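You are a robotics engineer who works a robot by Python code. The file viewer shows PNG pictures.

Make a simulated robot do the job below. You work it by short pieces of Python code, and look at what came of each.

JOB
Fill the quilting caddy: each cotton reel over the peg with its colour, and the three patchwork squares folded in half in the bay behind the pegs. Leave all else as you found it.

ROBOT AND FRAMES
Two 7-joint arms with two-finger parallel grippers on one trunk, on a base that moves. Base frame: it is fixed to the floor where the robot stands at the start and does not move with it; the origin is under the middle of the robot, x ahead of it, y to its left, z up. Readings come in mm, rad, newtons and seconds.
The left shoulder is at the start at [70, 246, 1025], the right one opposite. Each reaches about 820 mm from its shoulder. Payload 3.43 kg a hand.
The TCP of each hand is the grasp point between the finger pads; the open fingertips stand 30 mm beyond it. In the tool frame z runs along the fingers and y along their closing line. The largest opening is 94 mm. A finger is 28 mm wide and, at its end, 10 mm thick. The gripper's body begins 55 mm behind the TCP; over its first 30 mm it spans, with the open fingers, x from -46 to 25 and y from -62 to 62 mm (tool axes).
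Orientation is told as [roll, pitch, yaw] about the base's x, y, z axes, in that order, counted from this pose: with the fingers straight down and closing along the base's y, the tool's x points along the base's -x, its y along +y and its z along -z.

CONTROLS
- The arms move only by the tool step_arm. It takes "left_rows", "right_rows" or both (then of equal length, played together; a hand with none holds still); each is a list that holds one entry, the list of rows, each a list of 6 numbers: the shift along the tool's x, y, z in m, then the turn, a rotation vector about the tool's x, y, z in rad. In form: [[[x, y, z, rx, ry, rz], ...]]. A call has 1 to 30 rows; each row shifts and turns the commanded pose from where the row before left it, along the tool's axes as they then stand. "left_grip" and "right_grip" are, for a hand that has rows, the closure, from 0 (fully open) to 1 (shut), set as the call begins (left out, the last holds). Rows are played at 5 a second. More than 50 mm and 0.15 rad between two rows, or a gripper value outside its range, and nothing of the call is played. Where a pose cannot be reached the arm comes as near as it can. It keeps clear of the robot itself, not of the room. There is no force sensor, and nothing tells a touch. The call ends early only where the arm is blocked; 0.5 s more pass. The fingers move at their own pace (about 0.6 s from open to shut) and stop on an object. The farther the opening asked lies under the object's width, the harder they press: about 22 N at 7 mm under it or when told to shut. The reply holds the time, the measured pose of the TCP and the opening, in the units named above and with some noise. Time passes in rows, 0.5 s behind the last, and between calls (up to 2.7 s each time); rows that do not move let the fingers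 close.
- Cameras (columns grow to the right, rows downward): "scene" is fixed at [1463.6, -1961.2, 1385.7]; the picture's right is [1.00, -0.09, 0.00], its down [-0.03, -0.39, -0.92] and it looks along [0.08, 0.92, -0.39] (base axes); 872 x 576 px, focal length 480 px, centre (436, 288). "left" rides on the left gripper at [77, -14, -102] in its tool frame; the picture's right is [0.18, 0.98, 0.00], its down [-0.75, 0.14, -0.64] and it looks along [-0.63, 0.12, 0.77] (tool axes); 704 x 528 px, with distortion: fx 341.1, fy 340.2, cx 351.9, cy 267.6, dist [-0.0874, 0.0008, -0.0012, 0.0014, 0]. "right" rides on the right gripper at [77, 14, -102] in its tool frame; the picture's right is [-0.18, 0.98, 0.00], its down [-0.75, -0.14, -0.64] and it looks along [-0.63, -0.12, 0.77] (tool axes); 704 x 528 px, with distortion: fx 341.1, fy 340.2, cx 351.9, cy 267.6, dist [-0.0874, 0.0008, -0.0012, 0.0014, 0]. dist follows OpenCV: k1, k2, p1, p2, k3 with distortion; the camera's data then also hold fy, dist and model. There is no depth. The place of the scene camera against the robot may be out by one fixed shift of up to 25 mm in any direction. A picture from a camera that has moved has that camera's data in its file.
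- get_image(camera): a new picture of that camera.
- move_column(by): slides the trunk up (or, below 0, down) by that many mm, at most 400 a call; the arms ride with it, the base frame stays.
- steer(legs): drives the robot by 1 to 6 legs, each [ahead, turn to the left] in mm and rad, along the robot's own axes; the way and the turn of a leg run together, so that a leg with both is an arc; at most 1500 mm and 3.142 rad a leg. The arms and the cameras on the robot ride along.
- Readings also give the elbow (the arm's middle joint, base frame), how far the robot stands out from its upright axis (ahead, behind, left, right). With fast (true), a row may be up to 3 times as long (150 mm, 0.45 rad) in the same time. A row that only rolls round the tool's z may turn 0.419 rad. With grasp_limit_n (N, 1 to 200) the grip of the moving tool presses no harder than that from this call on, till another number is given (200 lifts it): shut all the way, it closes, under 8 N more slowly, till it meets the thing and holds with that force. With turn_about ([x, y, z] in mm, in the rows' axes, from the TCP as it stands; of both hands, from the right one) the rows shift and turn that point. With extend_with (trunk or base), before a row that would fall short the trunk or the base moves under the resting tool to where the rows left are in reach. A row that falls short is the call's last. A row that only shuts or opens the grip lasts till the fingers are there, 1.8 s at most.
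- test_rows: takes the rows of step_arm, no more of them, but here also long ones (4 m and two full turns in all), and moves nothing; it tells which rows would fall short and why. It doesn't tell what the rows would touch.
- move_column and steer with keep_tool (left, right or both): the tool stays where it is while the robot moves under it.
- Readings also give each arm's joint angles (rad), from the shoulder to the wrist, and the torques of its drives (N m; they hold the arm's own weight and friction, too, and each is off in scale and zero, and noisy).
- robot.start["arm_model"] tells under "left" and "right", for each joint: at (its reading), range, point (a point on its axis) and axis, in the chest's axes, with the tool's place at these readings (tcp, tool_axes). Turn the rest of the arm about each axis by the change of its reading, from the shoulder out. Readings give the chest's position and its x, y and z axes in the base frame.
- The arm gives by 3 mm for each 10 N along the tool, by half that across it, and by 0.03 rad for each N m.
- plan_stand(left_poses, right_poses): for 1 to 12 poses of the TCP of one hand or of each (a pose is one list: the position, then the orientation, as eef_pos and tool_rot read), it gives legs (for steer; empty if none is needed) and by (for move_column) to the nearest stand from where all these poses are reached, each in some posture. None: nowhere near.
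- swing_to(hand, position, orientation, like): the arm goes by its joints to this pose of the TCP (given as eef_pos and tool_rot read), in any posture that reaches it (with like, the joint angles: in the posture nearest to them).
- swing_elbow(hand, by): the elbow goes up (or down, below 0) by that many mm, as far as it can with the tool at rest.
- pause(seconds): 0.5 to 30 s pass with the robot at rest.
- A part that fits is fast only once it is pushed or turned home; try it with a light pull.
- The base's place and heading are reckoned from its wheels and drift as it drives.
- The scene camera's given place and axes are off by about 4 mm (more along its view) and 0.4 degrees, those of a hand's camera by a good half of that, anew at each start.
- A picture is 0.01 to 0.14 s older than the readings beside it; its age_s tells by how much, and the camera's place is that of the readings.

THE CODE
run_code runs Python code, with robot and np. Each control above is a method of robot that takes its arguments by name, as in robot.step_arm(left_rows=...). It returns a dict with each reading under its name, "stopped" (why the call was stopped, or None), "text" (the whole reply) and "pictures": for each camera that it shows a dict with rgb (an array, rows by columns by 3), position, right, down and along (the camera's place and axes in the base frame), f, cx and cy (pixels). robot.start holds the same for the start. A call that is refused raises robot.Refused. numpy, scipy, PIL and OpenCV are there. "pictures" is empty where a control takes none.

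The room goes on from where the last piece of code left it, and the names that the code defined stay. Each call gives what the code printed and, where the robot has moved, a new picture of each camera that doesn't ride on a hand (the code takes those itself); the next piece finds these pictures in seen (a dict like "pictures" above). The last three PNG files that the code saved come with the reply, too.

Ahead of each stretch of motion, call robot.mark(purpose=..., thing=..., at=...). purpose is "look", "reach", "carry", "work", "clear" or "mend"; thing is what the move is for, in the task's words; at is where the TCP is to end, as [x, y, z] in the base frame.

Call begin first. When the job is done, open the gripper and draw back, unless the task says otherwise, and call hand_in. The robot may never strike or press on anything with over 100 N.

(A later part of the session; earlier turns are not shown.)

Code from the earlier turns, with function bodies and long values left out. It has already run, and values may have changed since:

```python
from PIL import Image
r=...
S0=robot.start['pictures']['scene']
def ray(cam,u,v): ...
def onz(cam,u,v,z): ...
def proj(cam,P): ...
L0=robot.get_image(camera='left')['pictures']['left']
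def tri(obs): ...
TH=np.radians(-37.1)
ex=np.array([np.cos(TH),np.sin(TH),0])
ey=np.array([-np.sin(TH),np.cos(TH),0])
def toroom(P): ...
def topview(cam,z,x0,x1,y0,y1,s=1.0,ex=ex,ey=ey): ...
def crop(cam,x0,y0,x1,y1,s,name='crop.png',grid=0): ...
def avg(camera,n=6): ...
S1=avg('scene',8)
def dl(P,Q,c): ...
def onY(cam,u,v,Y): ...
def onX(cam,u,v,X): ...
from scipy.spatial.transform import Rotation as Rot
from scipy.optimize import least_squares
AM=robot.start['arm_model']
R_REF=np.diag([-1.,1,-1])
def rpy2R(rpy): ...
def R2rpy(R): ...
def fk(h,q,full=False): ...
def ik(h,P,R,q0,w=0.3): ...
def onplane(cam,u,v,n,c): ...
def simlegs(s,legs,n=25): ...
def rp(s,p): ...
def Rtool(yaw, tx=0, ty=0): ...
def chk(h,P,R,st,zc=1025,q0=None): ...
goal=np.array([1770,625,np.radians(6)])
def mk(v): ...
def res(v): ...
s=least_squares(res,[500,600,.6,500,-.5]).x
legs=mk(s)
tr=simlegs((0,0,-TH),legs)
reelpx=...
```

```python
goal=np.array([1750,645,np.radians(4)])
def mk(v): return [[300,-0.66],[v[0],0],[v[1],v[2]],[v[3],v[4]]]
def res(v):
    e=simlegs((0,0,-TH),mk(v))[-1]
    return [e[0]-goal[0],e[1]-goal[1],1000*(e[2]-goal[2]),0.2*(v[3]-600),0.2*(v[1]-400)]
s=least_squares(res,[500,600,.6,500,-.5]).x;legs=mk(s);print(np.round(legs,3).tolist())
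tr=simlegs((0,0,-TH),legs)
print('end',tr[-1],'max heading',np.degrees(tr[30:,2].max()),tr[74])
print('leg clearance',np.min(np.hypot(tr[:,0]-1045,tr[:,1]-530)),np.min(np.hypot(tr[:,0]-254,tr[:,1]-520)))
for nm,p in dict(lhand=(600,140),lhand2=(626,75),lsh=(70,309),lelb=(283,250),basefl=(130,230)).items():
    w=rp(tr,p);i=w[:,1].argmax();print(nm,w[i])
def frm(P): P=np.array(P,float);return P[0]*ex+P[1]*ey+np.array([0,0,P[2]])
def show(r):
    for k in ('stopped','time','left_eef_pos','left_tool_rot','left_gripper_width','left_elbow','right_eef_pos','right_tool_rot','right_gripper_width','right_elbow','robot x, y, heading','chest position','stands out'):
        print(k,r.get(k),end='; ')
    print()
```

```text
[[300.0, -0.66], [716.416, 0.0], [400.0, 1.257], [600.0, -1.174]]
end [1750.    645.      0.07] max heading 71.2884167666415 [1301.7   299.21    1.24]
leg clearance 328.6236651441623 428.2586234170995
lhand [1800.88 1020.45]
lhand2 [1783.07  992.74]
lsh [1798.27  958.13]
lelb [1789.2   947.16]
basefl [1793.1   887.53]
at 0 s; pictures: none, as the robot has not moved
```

```python
from scipy.spatial.transform import Slerp
RZ=Rot.from_euler('z',TH).as_matrix()   # room -> base
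def readings(n=8):
    rs=[robot.get_image(camera='scene') for _ in range(n)]
    o={}
    for h in ('left','right'):
        P=np.array([r[h+'_eef_pos'] for r in rs]);Rm=Rot.from_matrix([rpy2R(r[h+'_tool_rot']) for r in rs]).mean().as_matrix()
        o[h]=(RZ.T@P.mean(0),RZ.T@Rm);o[h+'_sd']=P.std(0);o[h+'_w']=np.mean([r[h+'_gripper_width'] for r in rs]);o[h+'_q']=np.mean([r[h+'_joint angles'] for r in rs],0)
        o[h+'_elbow']=RZ.T@np.array(rs[-1][h+'_elbow']);o[h+'_tq']=np.mean([r[h+'_joint torques'] for r in rs],0)
    b=np.mean([r['robot x, y, heading'] for r in rs],0);o['base']=np.r_[(RZ.T@[b[0],b[1],0])[:2],b[2]-TH];o['zc']=rs[-1]['chest position'][2]
    return o
CMD={}
def sync(hs=('left','right')):
    o=readings()
    for h in hs: CMD[h]=o[h]
    return o
def status():
    o=readings()
    for h in ('left','right'):
        P,R=o[h];s=f"{h}: P {P} rpy {np.degrees(R2rpy(R))} w {o[h+'_w']:.1f} elbow {o[h+'_elbow'].round()} q {o[h+'_q']}"
        if h in CMD: s+=f" | err {P-CMD[h][0]} rot {np.degrees(Rot.from_matrix(R@CMD[h][1].T).as_rotvec())}"
        print(s)
    print('base',o['base'][:2],round(np.degrees(o['base'][2]),2),'zc',o['zc']);return o
def plan(W,v=42,w=0.125,blend=30,acc=22,vend=None):
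    """W: {hand:[(P,R),...]} in the room frame; v in mm per row (one number or one per segment)."""
    hs=list(W);n=len(W[hs[0]])
    pts={h:[CMD[h]]+[(np.array(p,float),r) for p,r in W[h]] for h in hs}
    vs=np.full(n,v,float) if np.isscalar(v) else np.array(v,float)
    L=np.array([max(max(np.linalg.norm(pts[h][i+1][0]-pts[h][i][0]),Rot.from_matrix(pts[h][i+1][1]@pts[h][i][1].T).magnitude()*vs[i]/w,1e-3) for h in hs) for i in range(n)])
    S=np.r_[0,np.cumsum(L)];N=max(int(S[-1]*2),20);s=np.linspace(0,S[-1],N)
    bl=np.full(max(n-1,0),blend,float) if np.isscalar(blend) else np.array(blend,float)
    dense={}
    for h in hs:
        Ps=np.array([p for p,_ in pts[h]]);P=np.stack([np.interp(s,S,Ps[:,k]) for k in range(3)],1)
        for i in range(1,n):
            b=min(bl[i-1],L[i-1]*.5,L[i]*.5)
            if b<=0: continue
            m=np.abs(s-S[i])<b;t=((s[m]-S[i]+b)/(2*b))[:,None]
            A=Ps[i]+(Ps[i-1]-Ps[i])*b/L[i-1];B=Ps[i]+(Ps[i+1]-Ps[i])*b/L[i]
            P[m]=(1-t)**2*A+2*t*(1-t)*Ps[i]+t*t*B
        dense[h]=(P,Slerp(S,Rot.from_matrix([r for _,r in pts[h]])))
    vm=vs[np.clip(np.searchsorted(S,s,side='right')-1,0,n-1)].copy();ds=s[1]-s[0]
    vm[0]=min(vm[0],6);vm[-1]=min(vm[-1],3 if vend is None else vend)
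    for i in range(1,N): vm[i]=min(vm[i],np.sqrt(vm[i-1]**2+2*acc*ds))
    for i in range(N-2,-1,-1): vm[i]=min(vm[i],np.sqrt(vm[i+1]**2+2*acc*.7*ds))
    T=np.r_[0,np.cumsum(ds/((vm[1:]+vm[:-1])/2))];K=max(int(np.ceil(T[-1])),1)
    sk=np.clip(np.interp(np.linspace(0,T[-1],K+1)[1:],T,s),0,S[-1])
    return {h:[(np.array([np.interp(x,s,dense[h][0][:,k]) for k in range(3)]),dense[h][1](x).as_matrix()) for x in sk] for h in hs}
def torows(h,poses,start=None):
    P,R=CMD[h] if start is None else start;rows=[]
    for p,r in poses:
        rows.append([float(x) for x in np.r_[R.T@(p-P)/1000,Rot.from_matrix(R.T@r).as_rotvec()]]);P,R=p,r
    return rows
def test(W,**k):
    tr=plan(W,**k);n=len(next(iter(tr.values())))
    if n>30: idx=np.unique(np.linspace(0,n-1,30).round().astype(int));tr={h:[tr[h][i] for i in idx] for h in tr}
    r=robot.test_rows(**{h+'_rows':[torows(h,tr[h])] for h in tr});print(n,'rows;',r['text']);return r
def play(tr,grip=None,hold=0,**kw):
    tr={h:tr[h]+[tr[h][-1]]*hold for h in tr};n=len(next(iter(tr.values())))
    for a in range(0,n,30):
        args={h+'_rows':[torows(h,tr[h][a:a+30])] for h in tr}
        if grip and a==0:
            for h,g in grip.items(): args[h+'_grip']=float(g)
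        r=robot.step_arm(**args,**kw)
        for h in tr: CMD[h]=tr[h][a:a+30][-1]
        if r['stopped']:
            print('STOPPED',r['stopped']);print(r['text']);raise RuntimeError('stopped')
    return r
def go(W,grip=None,hold=0,kw={},**k): return play(plan(W,**k),grip,hold,**kw)
def mark(purpose,thing,P): robot.mark(purpose=purpose,thing=thing,at=[float(x) for x in RZ@np.array(P,float)])
def G(wd): return float(np.clip(1-wd/94,0,1))
o=sync();print(o['left_sd'],o['right_sd'])
Pl=RZ.T@np.array([345,170,900.])
test({'left':[(Pl,CMD['left'][1])]})
mark('reach','quilting caddy (draw the left hand in for the drive)',Pl)
r=go({'left':[(Pl,CMD['left'][1])]});print(r['text'])
status()
goal=np.array([1750,645,np.radians(4)])
def mk(v): return [[300,-0.63],[v[0],0],[v[1],v[2]],[v[3],v[4]]]
def res(v):
    e=simlegs((0,0,-TH),mk(v))[-1]
    return [e[0]-goal[0],e[1]-goal[1],1000*(e[2]-goal[2]),0.2*(v[3]-600),0.2*(v[1]-400)]
s=least_squares(res,[500,600,.6,500,-.5]).x;legs=mk(s);print(np.round(legs,3).tolist())
tr=simlegs((0,0,-TH),legs)
print('leg clearance',np.min(np.hypot(tr[:,0]-1045,tr[:,1]-530)))
for nm,p in dict(lhand=(400,235),lsh=(70,309),lelb=(283,280)).items():
    w=rp(tr,p);i=w[:,1].argmax();print(nm,w[i])
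```

```text
Traceback (most recent call last):
  File "code9", line 73, in <module>
    o=sync();print(o['left_sd'],o['right_sd'])
  File "code9", line 15, in sync
    o=readings()
  File "code9", line 8, in readings
    P=np.array([r[h+'_eef_pos'] for r in rs]);Rm=Rot.from_matrix([rpy2R(r[h+'_tool_rot']) for r in rs]).mean().as_matrix()
                ~^^^^^^^^^^^^^^
KeyError: 'left_eef_pos'
at 0 s; pictures: none, as the robot has not moved
```

```python
r=robot.get_image(camera='right');print({k:v for k,v in r.items() if k!='pictures'})
print([a for a in dir(robot) if not a.startswith('_')])
ps=[robot.get_image(camera='right')['pictures']['right'] for _ in range(6)]
for p in ps: print(p['position'],np.round(p['along'],4).tolist(),np.round(p['right'],4).tolist(),p['age_s'],p['rgb'].mean())
r=robot.test_rows(left_rows=[[[0.01,0,0,0,0,0]]]);print({k:v for k,v in r.items()})
```

```text
{'stopped': None, 'text': 'taken', 'taken': ''}
['Refused', 'start']
[ 348.4 -296.2 1086.3] [0.6318, -0.1182, -0.7661] [0.1834, 0.983, -0.0004] 0.05 128.27590715392563
[ 348.4 -296.2 1086.3] [0.6318, -0.1182, -0.7661] [0.1834, 0.983, -0.0004] 0.05 120.71903427025941
[ 348.4 -296.2 1086.3] [0.6318, -0.1182, -0.7661] [0.1834, 0.983, -0.0004] 0.05 128.47407401429064
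[ 348.4 -296.2 1086.3] [0.6318, -0.1182, -0.7661] [0.1834, 0.983, -0.0004] 0.05 132.1465363865932
[ 348.4 -296.2 1086.3] [0.6318, -0.1182, -0.7661] [0.1834, 0.983, -0.0004] 0.05 116.64580732753673
[ 348.4 -296.2 1086.3] [0.6318, -0.1182, -0.7661] [0.1834, 0.983, -0.0004] 0.05 127.48916275682966
{'stopped': None, 'text': 'every row is in reach', 'every row is in reach': '', 'pictures': {}}
at 0 s; pictures: scene
```

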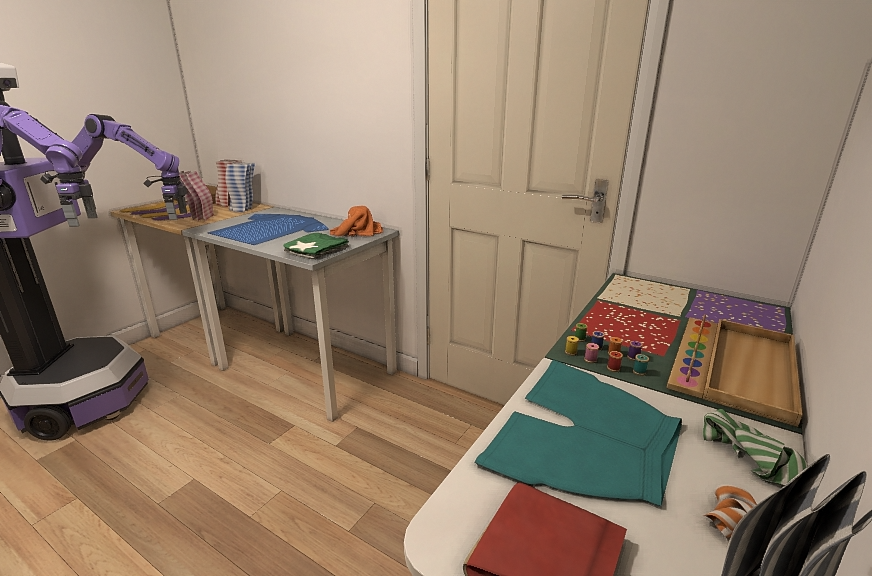

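```python
LAST=[robot.start]
def readings(r=None):
    r=r or LAST[0];o={}
    for h in ('left','right'):
        o[h]=(RZ.T@np.array(r[h+'_eef_pos']),RZ.T@rpy2R(r[h+'_tool_rot']));o[h+'_w']=r[h+'_gripper_width'];o[h+'_q']=np.array(r[h+'_joint angles'])
        o[h+'_elbow']=RZ.T@np.array(r[h+'_elbow']);o[h+'_tq']=np.array(r[h+'_joint torques'])
    b=r['robot x, y, heading'];o['base']=np.r_[(RZ.T@[b[0],b[1],0])[:2],b[2]-TH];o['zc']=r['chest position'][2]
    return o
LOG=[]
def play(tr,grip=None,hold=0,**kw):
    tr={h:tr[h]+[tr[h][-1]]*hold for h in tr};n=len(next(iter(tr.values())))
    for a in range(0,n,30):
        args={h+'_rows':[torows(h,tr[h][a:a+30])] for h in tr}
        if grip and a==0:
            for h,g in grip.items(): args[h+'_grip']=float(g)
        r=robot.step_arm(**args,**kw);LAST[0]=r
        for h in tr: CMD[h]=tr[h][a:a+30][-1]
        LOG.append((dict(CMD),{k:v for k,v in r.items() if k!='pictures'}))
        if r['stopped']:
            print('STOPPED',r['stopped']);print(r['text']);raise RuntimeError('stopped')
    return r
o=sync()
Pl=RZ.T@np.array([345,170,900.])
test({'left':[(Pl,CMD['left'][1])]})
mark('reach','quilting caddy (left hand drawn in for the drive)',Pl)
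r=go({'left':[(Pl,CMD['left'][1])]});print(r['text']);print(r['pictures'].keys())
status()
goal=np.array([1750,645,np.radians(4)])
def mk(v): return [[300,-0.63],[v[0],0],[v[1],v[2]],[v[3],v[4]]]
def res(v):
    e=simlegs((0,0,-TH),mk(v))[-1]
    return [e[0]-goal[0],e[1]-goal[1],1000*(e[2]-goal[2]),0.2*(v[3]-600),0.2*(v[1]-400)]
s=least_squares(res,[500,600,.6,500,-.5]).x;legs=mk(s);print(np.round(legs,3).tolist())
tr=simlegs((0,0,-TH),legs)
print('leg clearance',np.min(np.hypot(tr[:,0]-1045,tr[:,1]-530)))
for nm,p in dict(lhand=(400,235),lsh=(70,309),lelb=(283,280)).items():
    w=rp(tr,p);i=w[:,1].argmax();print(nm,w[i])
```

```text
8 rows; every row is in reach
time: 2.2
left_eef_pos: [346.2, 168.7, 899.2]
left_tool_rot: [0.001, -0.001, 0.0]
left_gripper_width: 93.9
left_joint angles: [2.96, 0.429, 0.424, 2.368, -0.347, -1.026, 1.087]
left_joint torques: [9.2, -1.52, 2.89, -6.68, -0.25, 0.0, 0.12]
left_elbow: [145.1, 354.6, 1287.3]
right_eef_pos: [427.9, -310.1, 982.2]
right_tool_rot: [0.0, 0.0, 0.0]
right_gripper_width: 94.0
right_joint angles: [2.958, -0.304, -0.367, 1.988, 0.757, -1.319, -0.134]
right_joint torques: [9.74, 0.18, -2.32, -7.36, -0.07, -0.06, 0.05]
right_elbow: [148.0, -170.8, 1292.3]
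left joints allow a turn about the tool's z of: [4.887, -1.92]
trunk travel left (down, up): [-605.0, 235.0]
robot x, y, heading: [0.6, 0.5, -0.003]
stands out: [475.0, 272.0, 427.0, 373.0]
chest position: [0.5, -1.4, 1025.4]
chest axes: [[1.0, 0.0, -0.0002], [0.0, 1.0, 0.0002], [0.0002, -0.0002, 1.0]]
dict_keys([])
left: P [174.36 343.38 899.2 ] rpy [ 0.06 -0.06 37.1 ] w 93.9 elbow [ -98.  370. 1287.] q [ 2.96  0.43  0.42  2.37 -0.35 -1.03  1.09] | err [ 1.74 -0.31 -0.8 ] rot [ 0.03 -0.05  0.  ]
right: P [528.34  10.78 982.2 ] rpy [ 0.   0.  37.1] w 94.0 elbow [ 221.  -47. 1292.] q [ 2.96 -0.3  -0.37  1.99  0.76 -1.32 -0.13] | err [ 0.2 -0.1 -0.4] rot [0. 0. 0.]
base [0.18 0.76] 36.93 zc 1025.4
[[300.0, -0.63], [687.191, 0.0], [400.0, 1.134], [600.0, -1.082]]
leg clearance 308.76881027514685
lhand [1797.2   976.83]
lsh [1798.27  958.13]
lelb [1786.45  973.02]
at 2 s; pictures: scene
```

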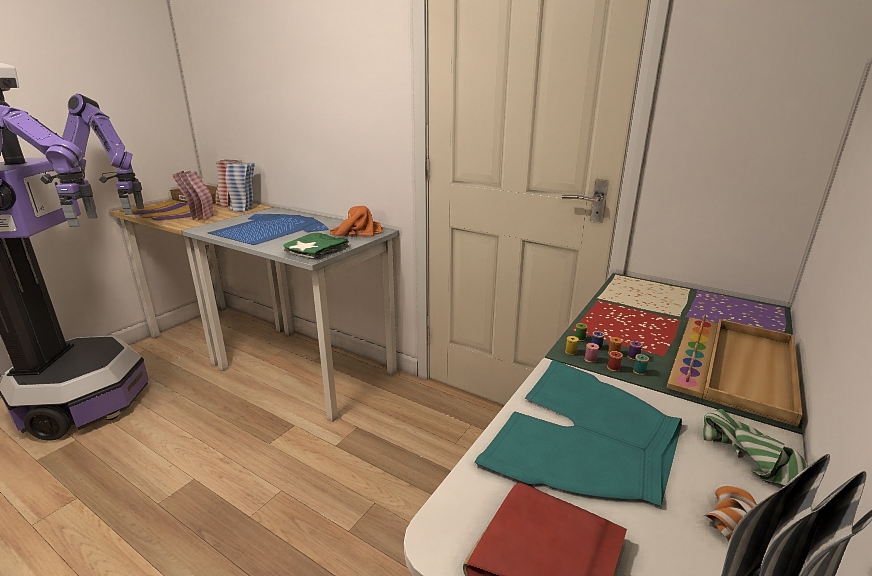

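```python
mark('reach','cotton reels (trunk to working height)',CMD['left'][0])
r=robot.move_column(by=125,keep_tool='left');LAST[0]=r;print(r['text']);o=sync();status()
```

```text
time: 4.7
left_eef_pos: [345.7, 170.7, 899.3]
left_tool_rot: [0.001, 0.0, 0.0]
left_gripper_width: 93.9
left_joint angles: [2.611, 0.197, 0.33, 2.368, -0.714, -0.518, 1.122]
left_joint torques: [12.2, -0.35, 1.54, -4.21, -0.12, -0.11, 0.12]
left_elbow: [236.0, 294.3, 1383.8]
right_eef_pos: [426.2, -310.5, 1108.7]
right_tool_rot: [0.0, 0.0, 0.0]
right_gripper_width: 94.0
right_joint angles: [2.962, -0.304, -0.367, 1.986, 0.757, -1.321, -0.133]
right_joint torques: [9.53, 0.95, -2.71, -7.2, -0.08, -0.06, 0.04]
right_elbow: [145.9, -167.5, 1417.9]
trunk travel left (down, up): [-730.0, 110.0]
robot x, y, heading: [0.6, 0.5, -0.003]
stands out: [475.0, 272.0, 356.0, 373.0]
chest position: [-0.0, -1.1, 1149.1]
chest axes: [[1.0, 0.0, -0.0001], [0.0, 1.0, 0.0], [0.0001, 0.0, 1.0]]
left: P [172.76 344.68 899.3 ] rpy [ 0.06  0.   37.1 ] w 93.9 elbow [  11.  377. 1384.] q [ 2.61  0.2   0.33  2.37 -0.71 -0.52  1.12] | err [0. 0. 0.] rot [0. 0. 0.]
right: P [ 527.23    9.44 1108.7 ] rpy [ 0.   0.  37.1] w 94.0 elbow [ 217.  -46. 1418.] q [ 2.96 -0.3  -0.37  1.99  0.76 -1.32 -0.13] | err [0. 0. 0.] rot [0. 0. 0.]
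base [0.18 0.76] 36.93 zc 1149.1
at 5 s; pictures: scene
```

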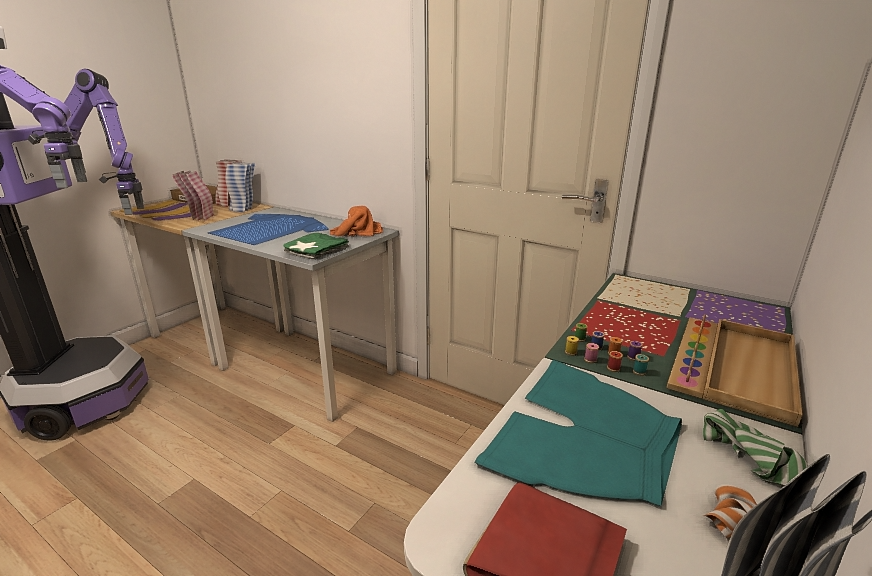

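```python
mark('reach','quilting caddy (left elbow in for the drive)',CMD['left'][0])
r=robot.swing_elbow(hand='left',by=18);LAST[0]=r;print(r['text'])
goal=np.array([1750,630,np.radians(4)])
s=least_squares(res,[500,600,.6,500,-.5]).x;legs=mk(s);print(np.round(legs,3).tolist())
tr=simlegs((0,0,-TH),legs)
print('leg clearance',np.min(np.hypot(tr[:,0]-1045,tr[:,1]-530)),tr[74])
for nm,p in dict(lhand=(391,232),lsh=(70,309),lelb=(283,280)).items():
    w=rp(tr,p);i=w[:,1].argmax();print(nm,w[i])
mark('reach','quilting caddy',[2100,820,900])
r=robot.steer(legs=[[float(a),float(b)] for a,b in legs[:3]]);LAST[0]=r;print(r['text']);o=sync();status()
Lm=avg('left');Rm=avg('right');Sm=avg('scene')
Image.fromarray(np.hstack([Lm['rgb'],Rm['rgb']])).save('lr.png')
```

```text
time: 6.0
left_eef_pos: [345.6, 170.7, 899.7]
left_tool_rot: [0.001, 0.0, 0.0]
left_gripper_width: 93.9
left_joint angles: [2.676, -0.014, 0.269, 2.37, -0.237, -0.387, 0.663]
left_joint torques: [12.32, 0.27, -0.32, -4.54, -0.02, 0.0, 0.07]
left_elbow: [224.2, 233.6, 1394.8]
right_eef_pos: [426.2, -310.6, 1108.7]
right_tool_rot: [0.0, 0.0, 0.0]
right_gripper_width: 94.0
right_joint angles: [2.96, -0.304, -0.367, 1.988, 0.756, -1.318, -0.133]
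right_joint torques: [8.93, 0.8, -2.32, -7.07, -0.07, 0.0, -0.01]
right_elbow: [145.9, -167.5, 1417.9]
trunk travel left (down, up): [-730.0, 110.0]
robot x, y, heading: [0.6, 0.5, -0.003]
stands out: [475.0, 272.0, 309.0, 373.0]
chest position: [-0.0, -1.2, 1149.6]
chest axes: [[1.0, 0.0, -0.0001], [0.0, 1.0, 0.0001], [0.0001, -0.0001, 1.0]]
[[300.0, -0.63], [672.855, 0.0], [400.0, 1.092], [600.0, -1.039]]
leg clearance 307.1841050040996 [1273.35  311.26    1.11]
lhand [1795.75  952.88]
lsh [1798.27  943.13]
lelb [1789.9  956.9]
time: 14.6
left_eef_pos: [1425.0, -234.2, 898.6]
left_tool_rot: [0.0, 0.0, 0.442]
left_gripper_width: 93.9
left_joint angles: [2.677, -0.014, 0.271, 2.37, -0.237, -0.387, 0.663]
left_joint torques: [11.67, 0.88, 0.2, -3.97, -0.11, -0.08, 0.09]
left_elbow: [1286.5, -229.7, 1394.2]
right_eef_pos: [1705.8, -632.5, 1108.4]
right_tool_rot: [0.0, 0.001, 0.441]
right_gripper_width: 94.0
right_joint angles: [2.962, -0.302, -0.365, 1.988, 0.754, -1.318, -0.133]
right_joint torques: [9.01, 1.06, -2.46, -6.82, -0.12, 0.08, -0.02]
right_elbow: [1392.3, -625.5, 1417.8]
trunk travel left (down, up): [-730.0, 110.0]
robot x, y, heading: [1184.3, -536.6, 0.442]
stands out: [476.0, 272.0, 309.0, 373.0]
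chest position: [1185.2, -535.6, 1149.8]
chest axes: [[0.9033, 0.4291, -0.0009], [-0.4291, 0.9033, -0.0003], [0.0007, 0.0006, 1.0]]
left: P [1277.83  672.78  898.6 ] rpy [ 0.    0.   62.42] w 93.9 elbow [1165.  593. 1394.] q [ 2.68 -0.01  0.27  2.37 -0.24 -0.39  0.66] | err [0. 0. 0.] rot [0. 0. 0.]
right: P [1742.05  524.48 1108.4 ] rpy [ 0.    0.06 62.37] w 94.0 elbow [1488.  341. 1418.] q [ 2.96 -0.3  -0.36  1.99  0.75 -1.32 -0.13] | err [0. 0. 0.] rot [0. 0. 0.]
base [1268.26  286.4 ] 62.42 zc 1149.8
at 15 s; pictures: scene, lr.png
```

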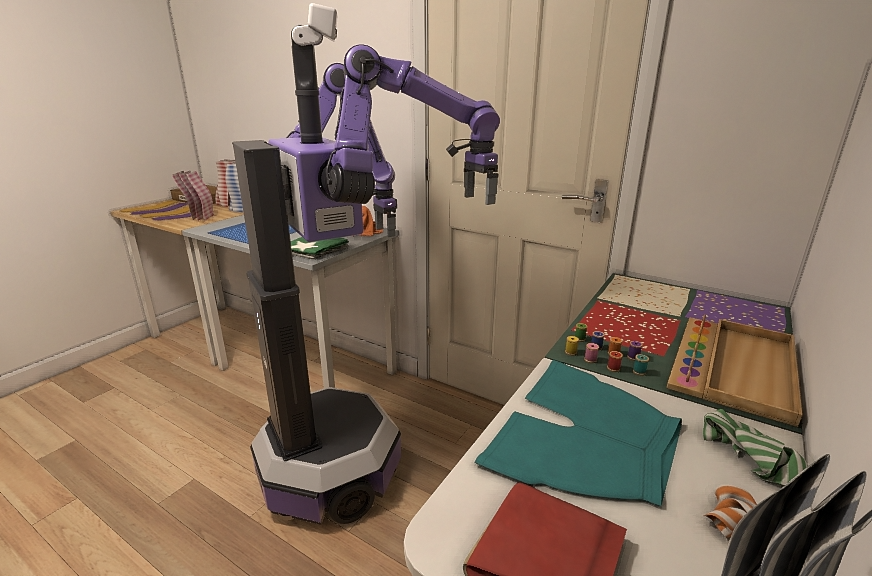

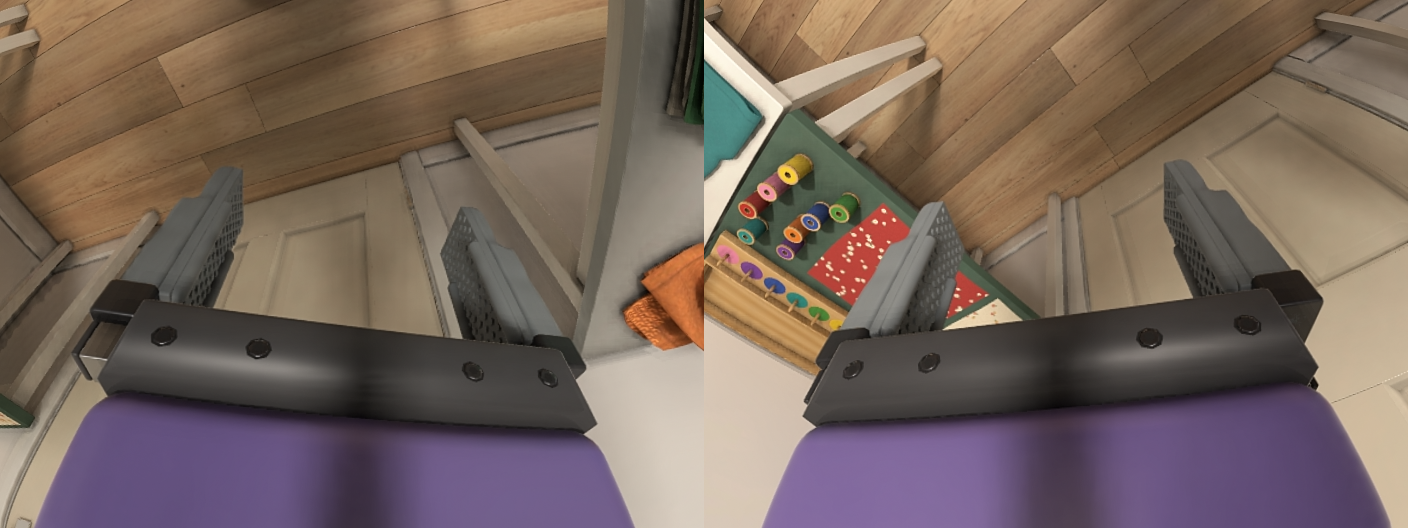

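```python
def tips(h,pose=None,w=94):
    P,R=pose or readings()[h];return [RZ@(P+R@np.array([0,s*(w/2+5),30])) for s in (-1,1)]
print('right tips',proj(Sm,tips('right')),'left',proj(Sm,tips('left')))
o0=readings(robot.start);print('start right',proj(S0,tips('right',o0['right'])),'left',proj(S0,tips('left',o0['left'])))
crop(Sm,370,150,520,250,8,'crop.png',10);crop(S1,50,170,200,240,8,'c2.png',10)
print('corner',toroom(onz(Rm,803-704,110,750)),'left corner',toroom(onz(Lm,34,420,750)))
for k,(u,v) in dict(yellow=(789,174),green=(841,214),teal=(745,236),purple=(786,252)).items(): print(k,toroom(onz(Rm,u-704,v,794)),toroom(tri([(Rm,u-704,v),(S1,*reelpx[k])])[0]))
print('wall',[toroom(onz(Lm,u,v,0)) for u,v in [(415,151),(600,104),(250,201)]],[toroom(onz(Rm,u-704,v,0)) for u,v in [(1055,195),(1280,62)]])
```

```text
right tips [[492.06 203.97]
 [470.8  196.76]] left [[391.87 237.1 ]
 [380.09 230.07]]
start right [[ 75.03 227.56]
 [ 93.28 219.16]] left [[174.06 220.17]
 [184.16 213.72]]
corner [2029.35  335.64  750.  ] left corner [2017.04  988.45  750.  ]
yellow [2094.72  376.57  794.  ] [2082.08  378.01  804.71]
green [2093.23  461.07  794.  ] [2080.79  459.74  803.39]
teal [2264.51  373.38  794.  ] [2245.91  375.2   805.45]
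purple [2237.07  436.84  794.  ] [2219.76  436.57  804.75]
wall [array([1185.47, 1017.67,    0.  ]), array([ 637.23, 1020.17,    0.  ]), array([1739.86, 1024.78,    0.  ])] [array([2089.96,  962.01,    0.  ]), array([1210.01, 1019.28,   -0.  ])]
at 15 s; pictures: crop.png, c2.png
```

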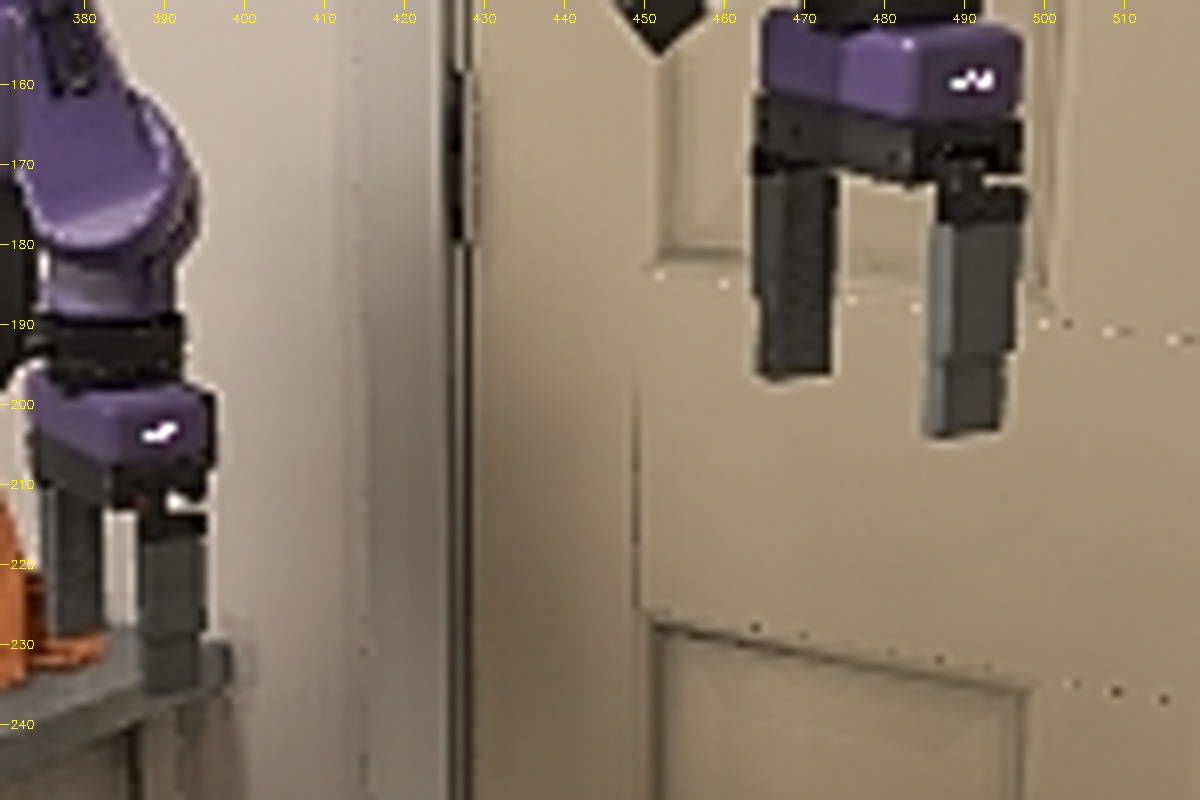

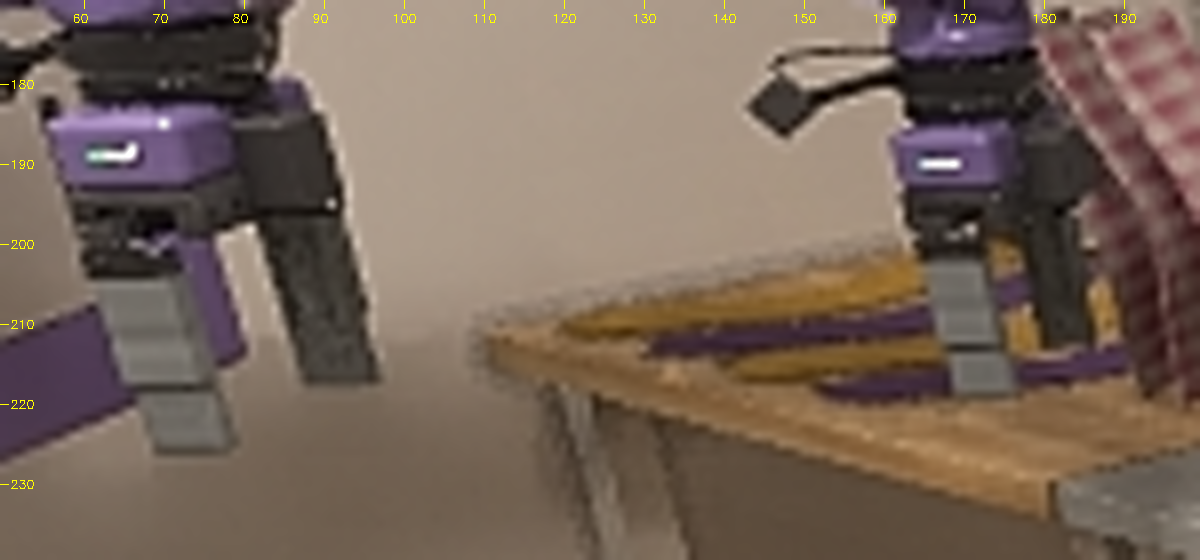

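```python
mark('reach','quilting caddy',[2090,800,900])
r=robot.steer(legs=[[612.0,-1.02]]);LAST[0]=r;print(r['stopped']);o=sync();status()
La=avg('left');Ra=avg('right');Sa=avg('scene')
Image.fromarray(np.hstack([La['rgb'],Ra['rgb']])).save('lr.png')
```

```text
stopped in leg 1: the robot was blocked (the scanner: something stands in the base's way); the commanded pose is now the measured one
left: P [1326.7   705.47  899.4 ] rpy [ 0.06  0.06 58.24] w 93.9 elbow [1206.  635. 1396.] q [ 2.68 -0.01  0.27  2.37 -0.24 -0.39  0.66] | err [0. 0. 0.] rot [0. 0. 0.]
right: P [1778.91  523.15 1108.8 ] rpy [ 0.06 -0.06 58.18] w 94.0 elbow [1510.  358. 1423.] q [ 2.96 -0.3  -0.36  1.99  0.75 -1.32 -0.13] | err [0. 0. 0.] rot [0. 0. 0.]
base [1289.19  319.4 ] 58.59 zc 1148.9
at 18 s; pictures: scene, lr.png
```

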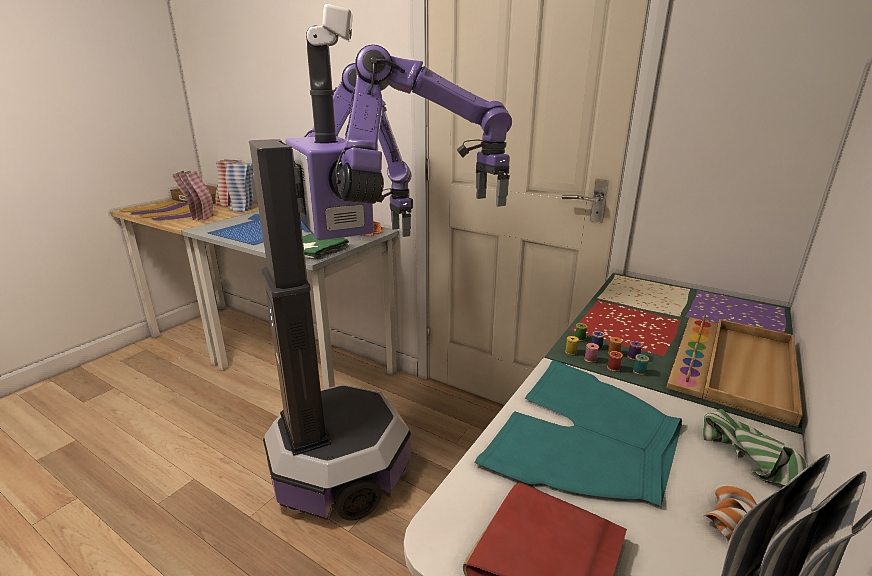

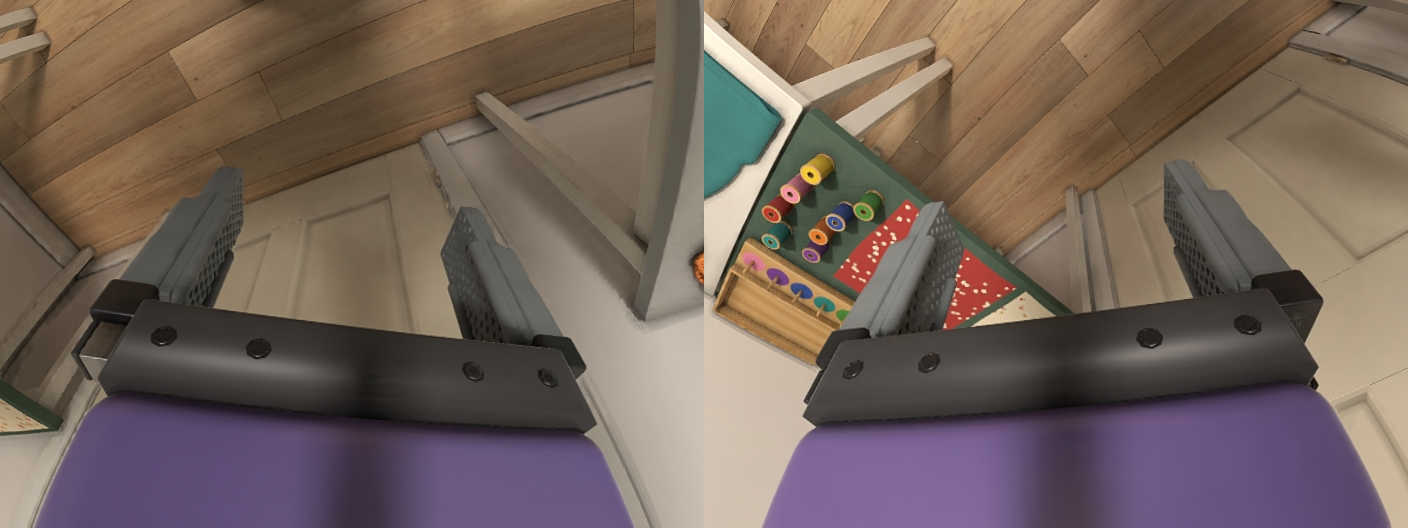

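```python
print(r['text'])
crop(Sa,240,340,450,540,6,'crop.png',10)
b=readings()['base']
def torob(P,b): d=np.array(P[:2])-b[:2];return np.array([d[0]*np.cos(b[2])+d[1]*np.sin(b[2]),-d[0]*np.sin(b[2])+d[1]*np.cos(b[2])])
for u,v in [(327,419),(332,421),(338,418)]: P=toroom(onz(S1,u,v,0));print(P,torob(P,b))
print('back leg by left cam',toroom(onz(La,484,93,0)),'table back corner',toroom(onz(La,645,320,750)),'edge',toroom(onz(La,672,5,750)))
for lg in ([[170,0],[285,-0.953],[150,0]],[[200,-0.1],[300,-0.853],[100,0]]):
    tr=simlegs(b,lg);print(tr[-1],np.degrees(tr[-1,2]))
    for nm,p in dict(lhand=(391,232),lsh=(70,309),rearl=(-270,240)).items():
        w=rp(tr,p);i=w[:,1].argmax();print(nm,w[i],np.min(np.hypot(w[:,0]-1055,w[:,1]-510)))
```

```text
time: 17.9
left_eef_pos: [1483.7, -237.6, 899.4]
left_tool_rot: [0.001, 0.001, 0.369]
left_gripper_width: 93.9
left_joint angles: [2.677, -0.014, 0.271, 2.37, -0.237, -0.387, 0.663]
left_joint torques: [12.17, 0.13, -0.25, -4.22, -0.17, -0.05, 0.13]
left_elbow: [1345.1, -220.9, 1396.3]
right_eef_pos: [1734.4, -655.8, 1108.8]
right_tool_rot: [0.001, -0.001, 0.368]
right_gripper_width: 94.0
right_joint angles: [2.96, -0.302, -0.365, 1.988, 0.754, -1.318, -0.133]
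right_joint torques: [9.19, 0.5, -2.62, -7.04, -0.06, 0.02, 0.03]
right_elbow: [1420.2, -625.4, 1422.6]
trunk travel left (down, up): [-730.0, 110.0]
robot x, y, heading: [1220.9, -522.9, 0.375]
stands out: [475.0, 272.0, 309.0, 373.0]
chest position: [1221.5, -521.4, 1148.9]
chest axes: [[0.9322, 0.3619, -0.0001], [-0.3619, 0.9322, 0.0], [0.0001, 0.0, 1.0]]
stopped in leg 1: the robot was blocked (the scanner: something stands in the base's way); the commanded pose is now the measured one
[1009.88  532.43    0.  ] [ 36.23 349.4 ]
[1038.48  534.15    0.  ] [ 52.6  325.89]
[1046.73  563.84    0.  ] [ 82.23 334.33]
back leg by left cam [1037.23  961.5     0.  ] table back corner [1074.05 1035.73  750.  ] edge [1097.23  695.55  750.  ]
[1761.89  617.37    0.07] 3.9830394414384007
lhand [1628.63  968.07] 363.46799520659897
lsh [1810.26  930.49] 37.50239086125116
rearl [1475.88  838.04] 13.17211765068759
[1757.47  630.03    0.07] 3.983039441438404
lhand [1688.39  974.76] 365.8505402580563
lsh [1805.84  943.15] 39.78606831369587
rearl [1471.46  850.7 ] 20.65240725428968
at 18 s; pictures: crop.png
```

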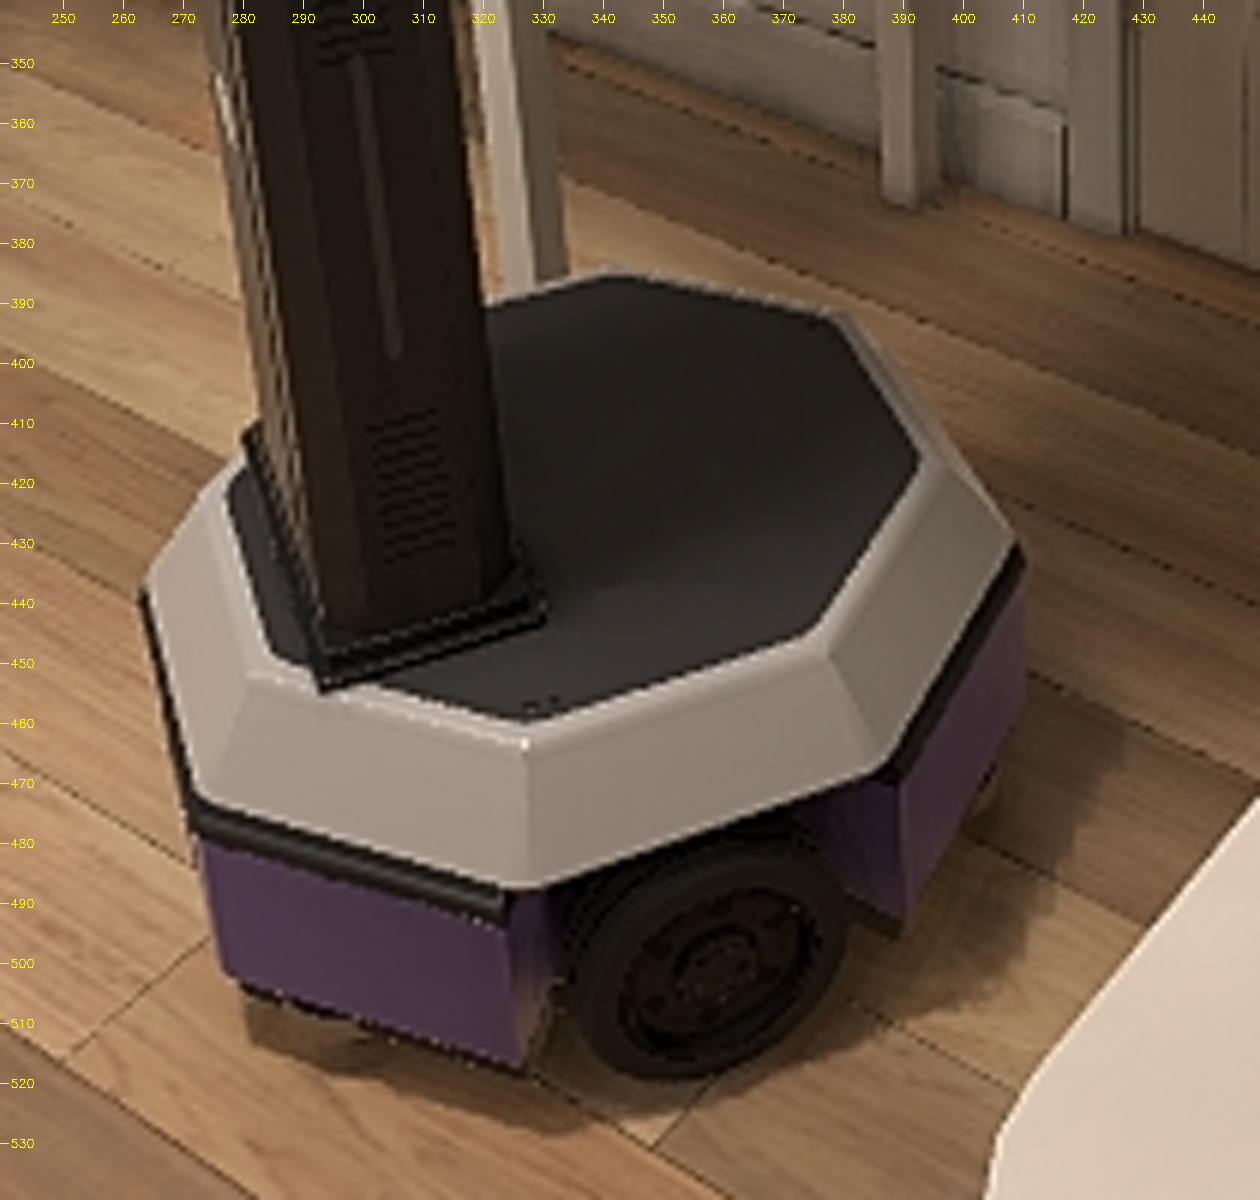

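```python
mark('reach','quilting caddy',[2090,800,900])
r=robot.steer(legs=[[180.0,0.0],[265.0,-0.953],[160.0,0.0]]);LAST[0]=r;print(r['stopped']);o=sync();status()
La=avg('left');Ra=avg('right');Sa=avg('scene')
Image.fromarray(np.hstack([La['rgb'],Ra['rgb']])).save('lr.png')
```

```text
stopped in leg 1: the robot was blocked (the scanner: something stands in the base's way); the commanded pose is now the measured one
left: P [1326.76  705.39  899.4 ] rpy [ 0.06  0.06 58.24] w 93.9 elbow [1206.  635. 1396.] q [ 2.68 -0.01  0.27  2.37 -0.24 -0.39  0.66] | err [0. 0. 0.] rot [0. 0. 0.]
right: P [1778.91  523.15 1108.8 ] rpy [ 0.06 -0.06 58.18] w 94.0 elbow [1510.  358. 1423.] q [ 2.96 -0.3  -0.36  1.99  0.75 -1.32 -0.13] | err [0. 0. 0.] rot [0. 0. 0.]
base [1289.19  319.4 ] 58.59 zc 1148.9
at 20 s; pictures: scene, lr.png
```

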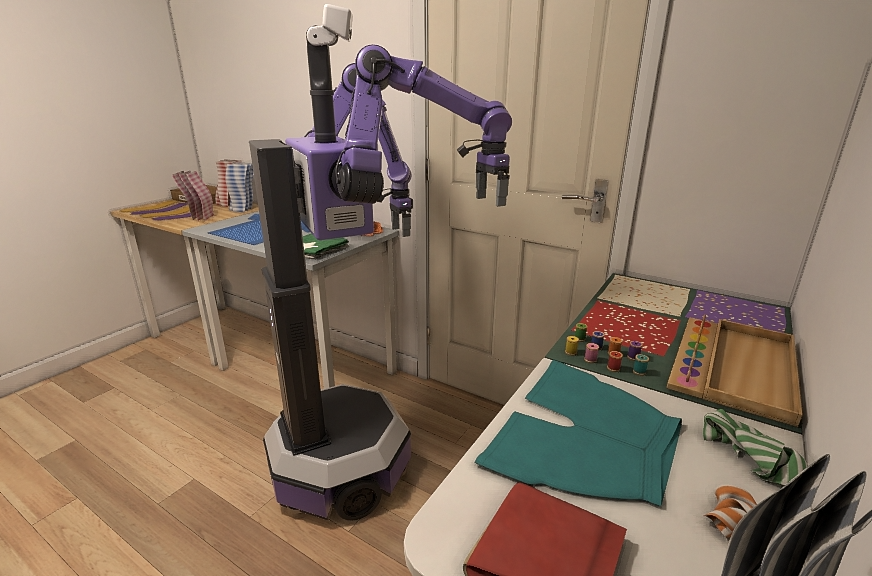

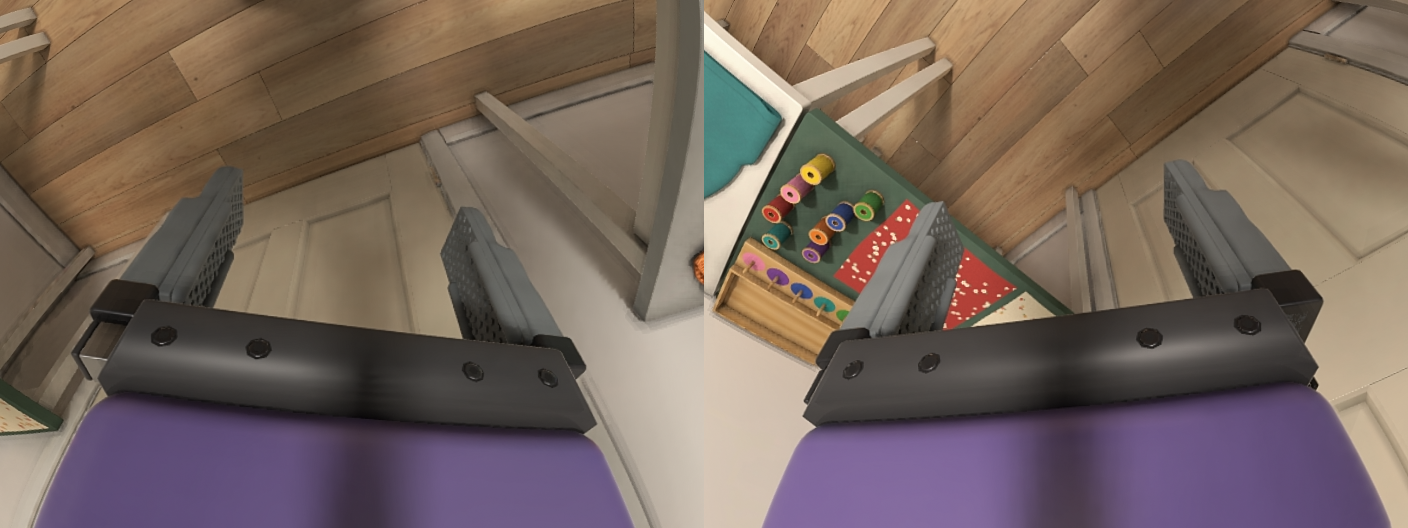

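```python
lg=[[0.0,-0.30],[300.0,0.0],[275.0,-0.653]]
tr=simlegs(readings()['base'],lg);print(tr[-1])
mark('mend','quilting caddy (steer clear of the table leg)',[2090,800,900])
r=robot.steer(legs=lg);LAST[0]=r;print(r['stopped']);o=sync();status()
La=avg('left');Ra=avg('right');Sa=avg('scene')
Image.fromarray(np.hstack([La['rgb'],Ra['rgb']])).save('lr.png')
```

```text
[1763.47  621.99    0.07]
stopped in leg 1: the robot was blocked (the scanner: something stands in the base's way); the commanded pose is now the measured one
left: P [1333.12  704.44  899.4 ] rpy [-0.06 -0.11 57.33] w 93.9 elbow [1215.  638. 1402.] q [ 2.68 -0.01  0.27  2.37 -0.24 -0.39  0.66] | err [0. 0. 0.] rot [0. 0. 0.]
right: P [1781.49  512.94 1107.9 ] rpy [ 0.   -0.06 57.27] w 94.0 elbow [1512.  355. 1420.] q [ 2.96 -0.3  -0.36  1.99  0.75 -1.32 -0.13] | err [0. 0. 0.] rot [0. 0. 0.]
base [1285.06  321.54] 57.15 zc 1148.9
at 22 s; pictures: scene, lr.png
```

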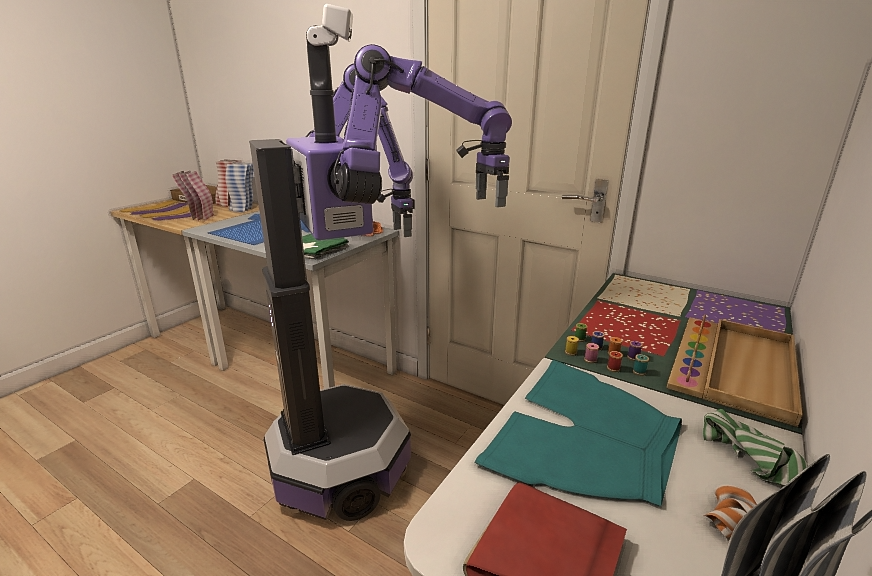

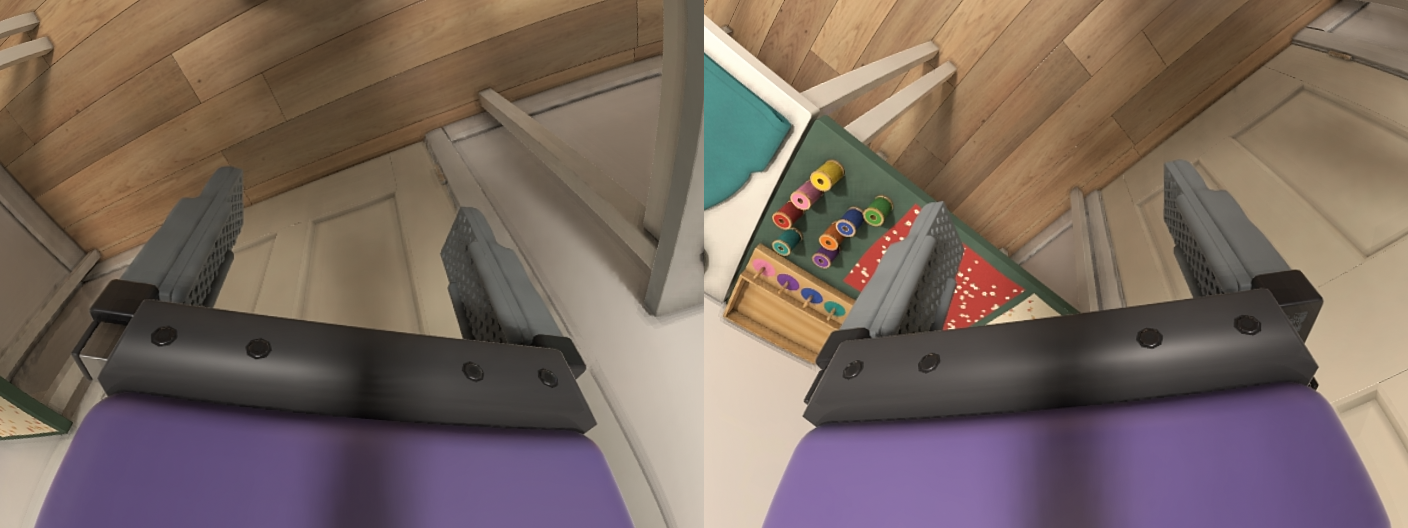

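```python
b=readings()['base']
print('wheel',torob(toroom(onz(Sa,353,519,0)),b))
for z in (150,180,210):
    print(z,[torob(toroom(onz(Sa,u,v,z)),b) for u,v in [(263,438),(272,475),(328,490),(388,469),(410,433)]])
for z in (230,260,290):
    print(z,[torob(toroom(onz(Sa,u,v,z)),b) for u,v in [(275,420),(282,453),(327,463),(378,448),(395,416),(379,392),(340,384)]])
# table corner: scene with the start left camera
for z in (740,750,760,770):
    print(z,toroom(onz(S1,313,266,z)),toroom(onz(L0,277,316,z)),toroom(onz(L0,600,73,z)),toroom(onz(La,656,316,z)),toroom(onz(La,690,5,z)),toroom(onz(S1,399,231,z)))
crop(Sa,270,215,420,420,6,'crop.png',10)
```

```text
wheel [ -15.19 -224.03]
150 [array([-248.78,  143.82]), array([-243.45,  -63.45]), array([ -85.16, -209.59]), array([ 125.72, -204.77]), array([265.14, -64.44])]
180 [array([-249.17,  105.4 ]), array([-243.97,  -96.85]), array([ -89.52, -239.44]), array([ 116.24, -234.73]), array([252.27, -97.81])]
210 [array([-249.56,   66.97]), array([-244.49, -130.24]), array([ -93.88, -269.28]), array([ 106.76, -264.7 ]), array([ 239.41, -131.18])]
230 [array([-197.39,  125.29]), array([-200.5 ,  -63.86]), array([ -73.04, -174.44]), array([ 102.26, -178.14]), array([215.51, -41.28]), array([210.07, 129.13]), array([ 80.97, 251.12])]
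260 [array([-199.14,   84.68]), array([-202.17,  -99.55]), array([ -78.01, -207.26]), array([  92.74, -210.87]), array([203.05, -77.56]), array([197.74,  88.43]), array([ 72.  , 207.25])]
290 [array([-200.89,   44.08]), array([-203.84, -135.25]), array([ -82.99, -240.09]), array([  83.21, -243.6 ]), array([ 190.58, -113.84]), array([185.42,  47.72]), array([ 63.02, 163.37])]
740 [1038.44  521.03  740.  ] [611.38 500.78 740.  ] [246.87 489.46 740.  ] [1066.82 1051.53  740.  ] [1081.75  702.9   740.  ] [1038.81 1074.5   740.  ]
750 [1058.76  502.41  750.  ] [601.47 494.74 750.  ] [250.96 483.85 750.  ] [1075.94 1035.48  750.  ] [1090.3  700.2  750. ] [1059.12 1047.31  750.  ]
760 [1079.08  483.79  760.  ] [591.55 488.7  760.  ] [255.05 478.25 760.  ] [1085.06 1019.44  760.  ] [1098.85  697.49  760.  ] [1079.44 1020.11  760.  ]
770 [1099.4   465.17  770.  ] [581.64 482.66 770.  ] [259.13 472.65 770.  ] [1094.19 1003.4   770.  ] [1107.4   694.79  770.  ] [1099.75  992.92  770.  ]
at 22 s; pictures: crop.png
```

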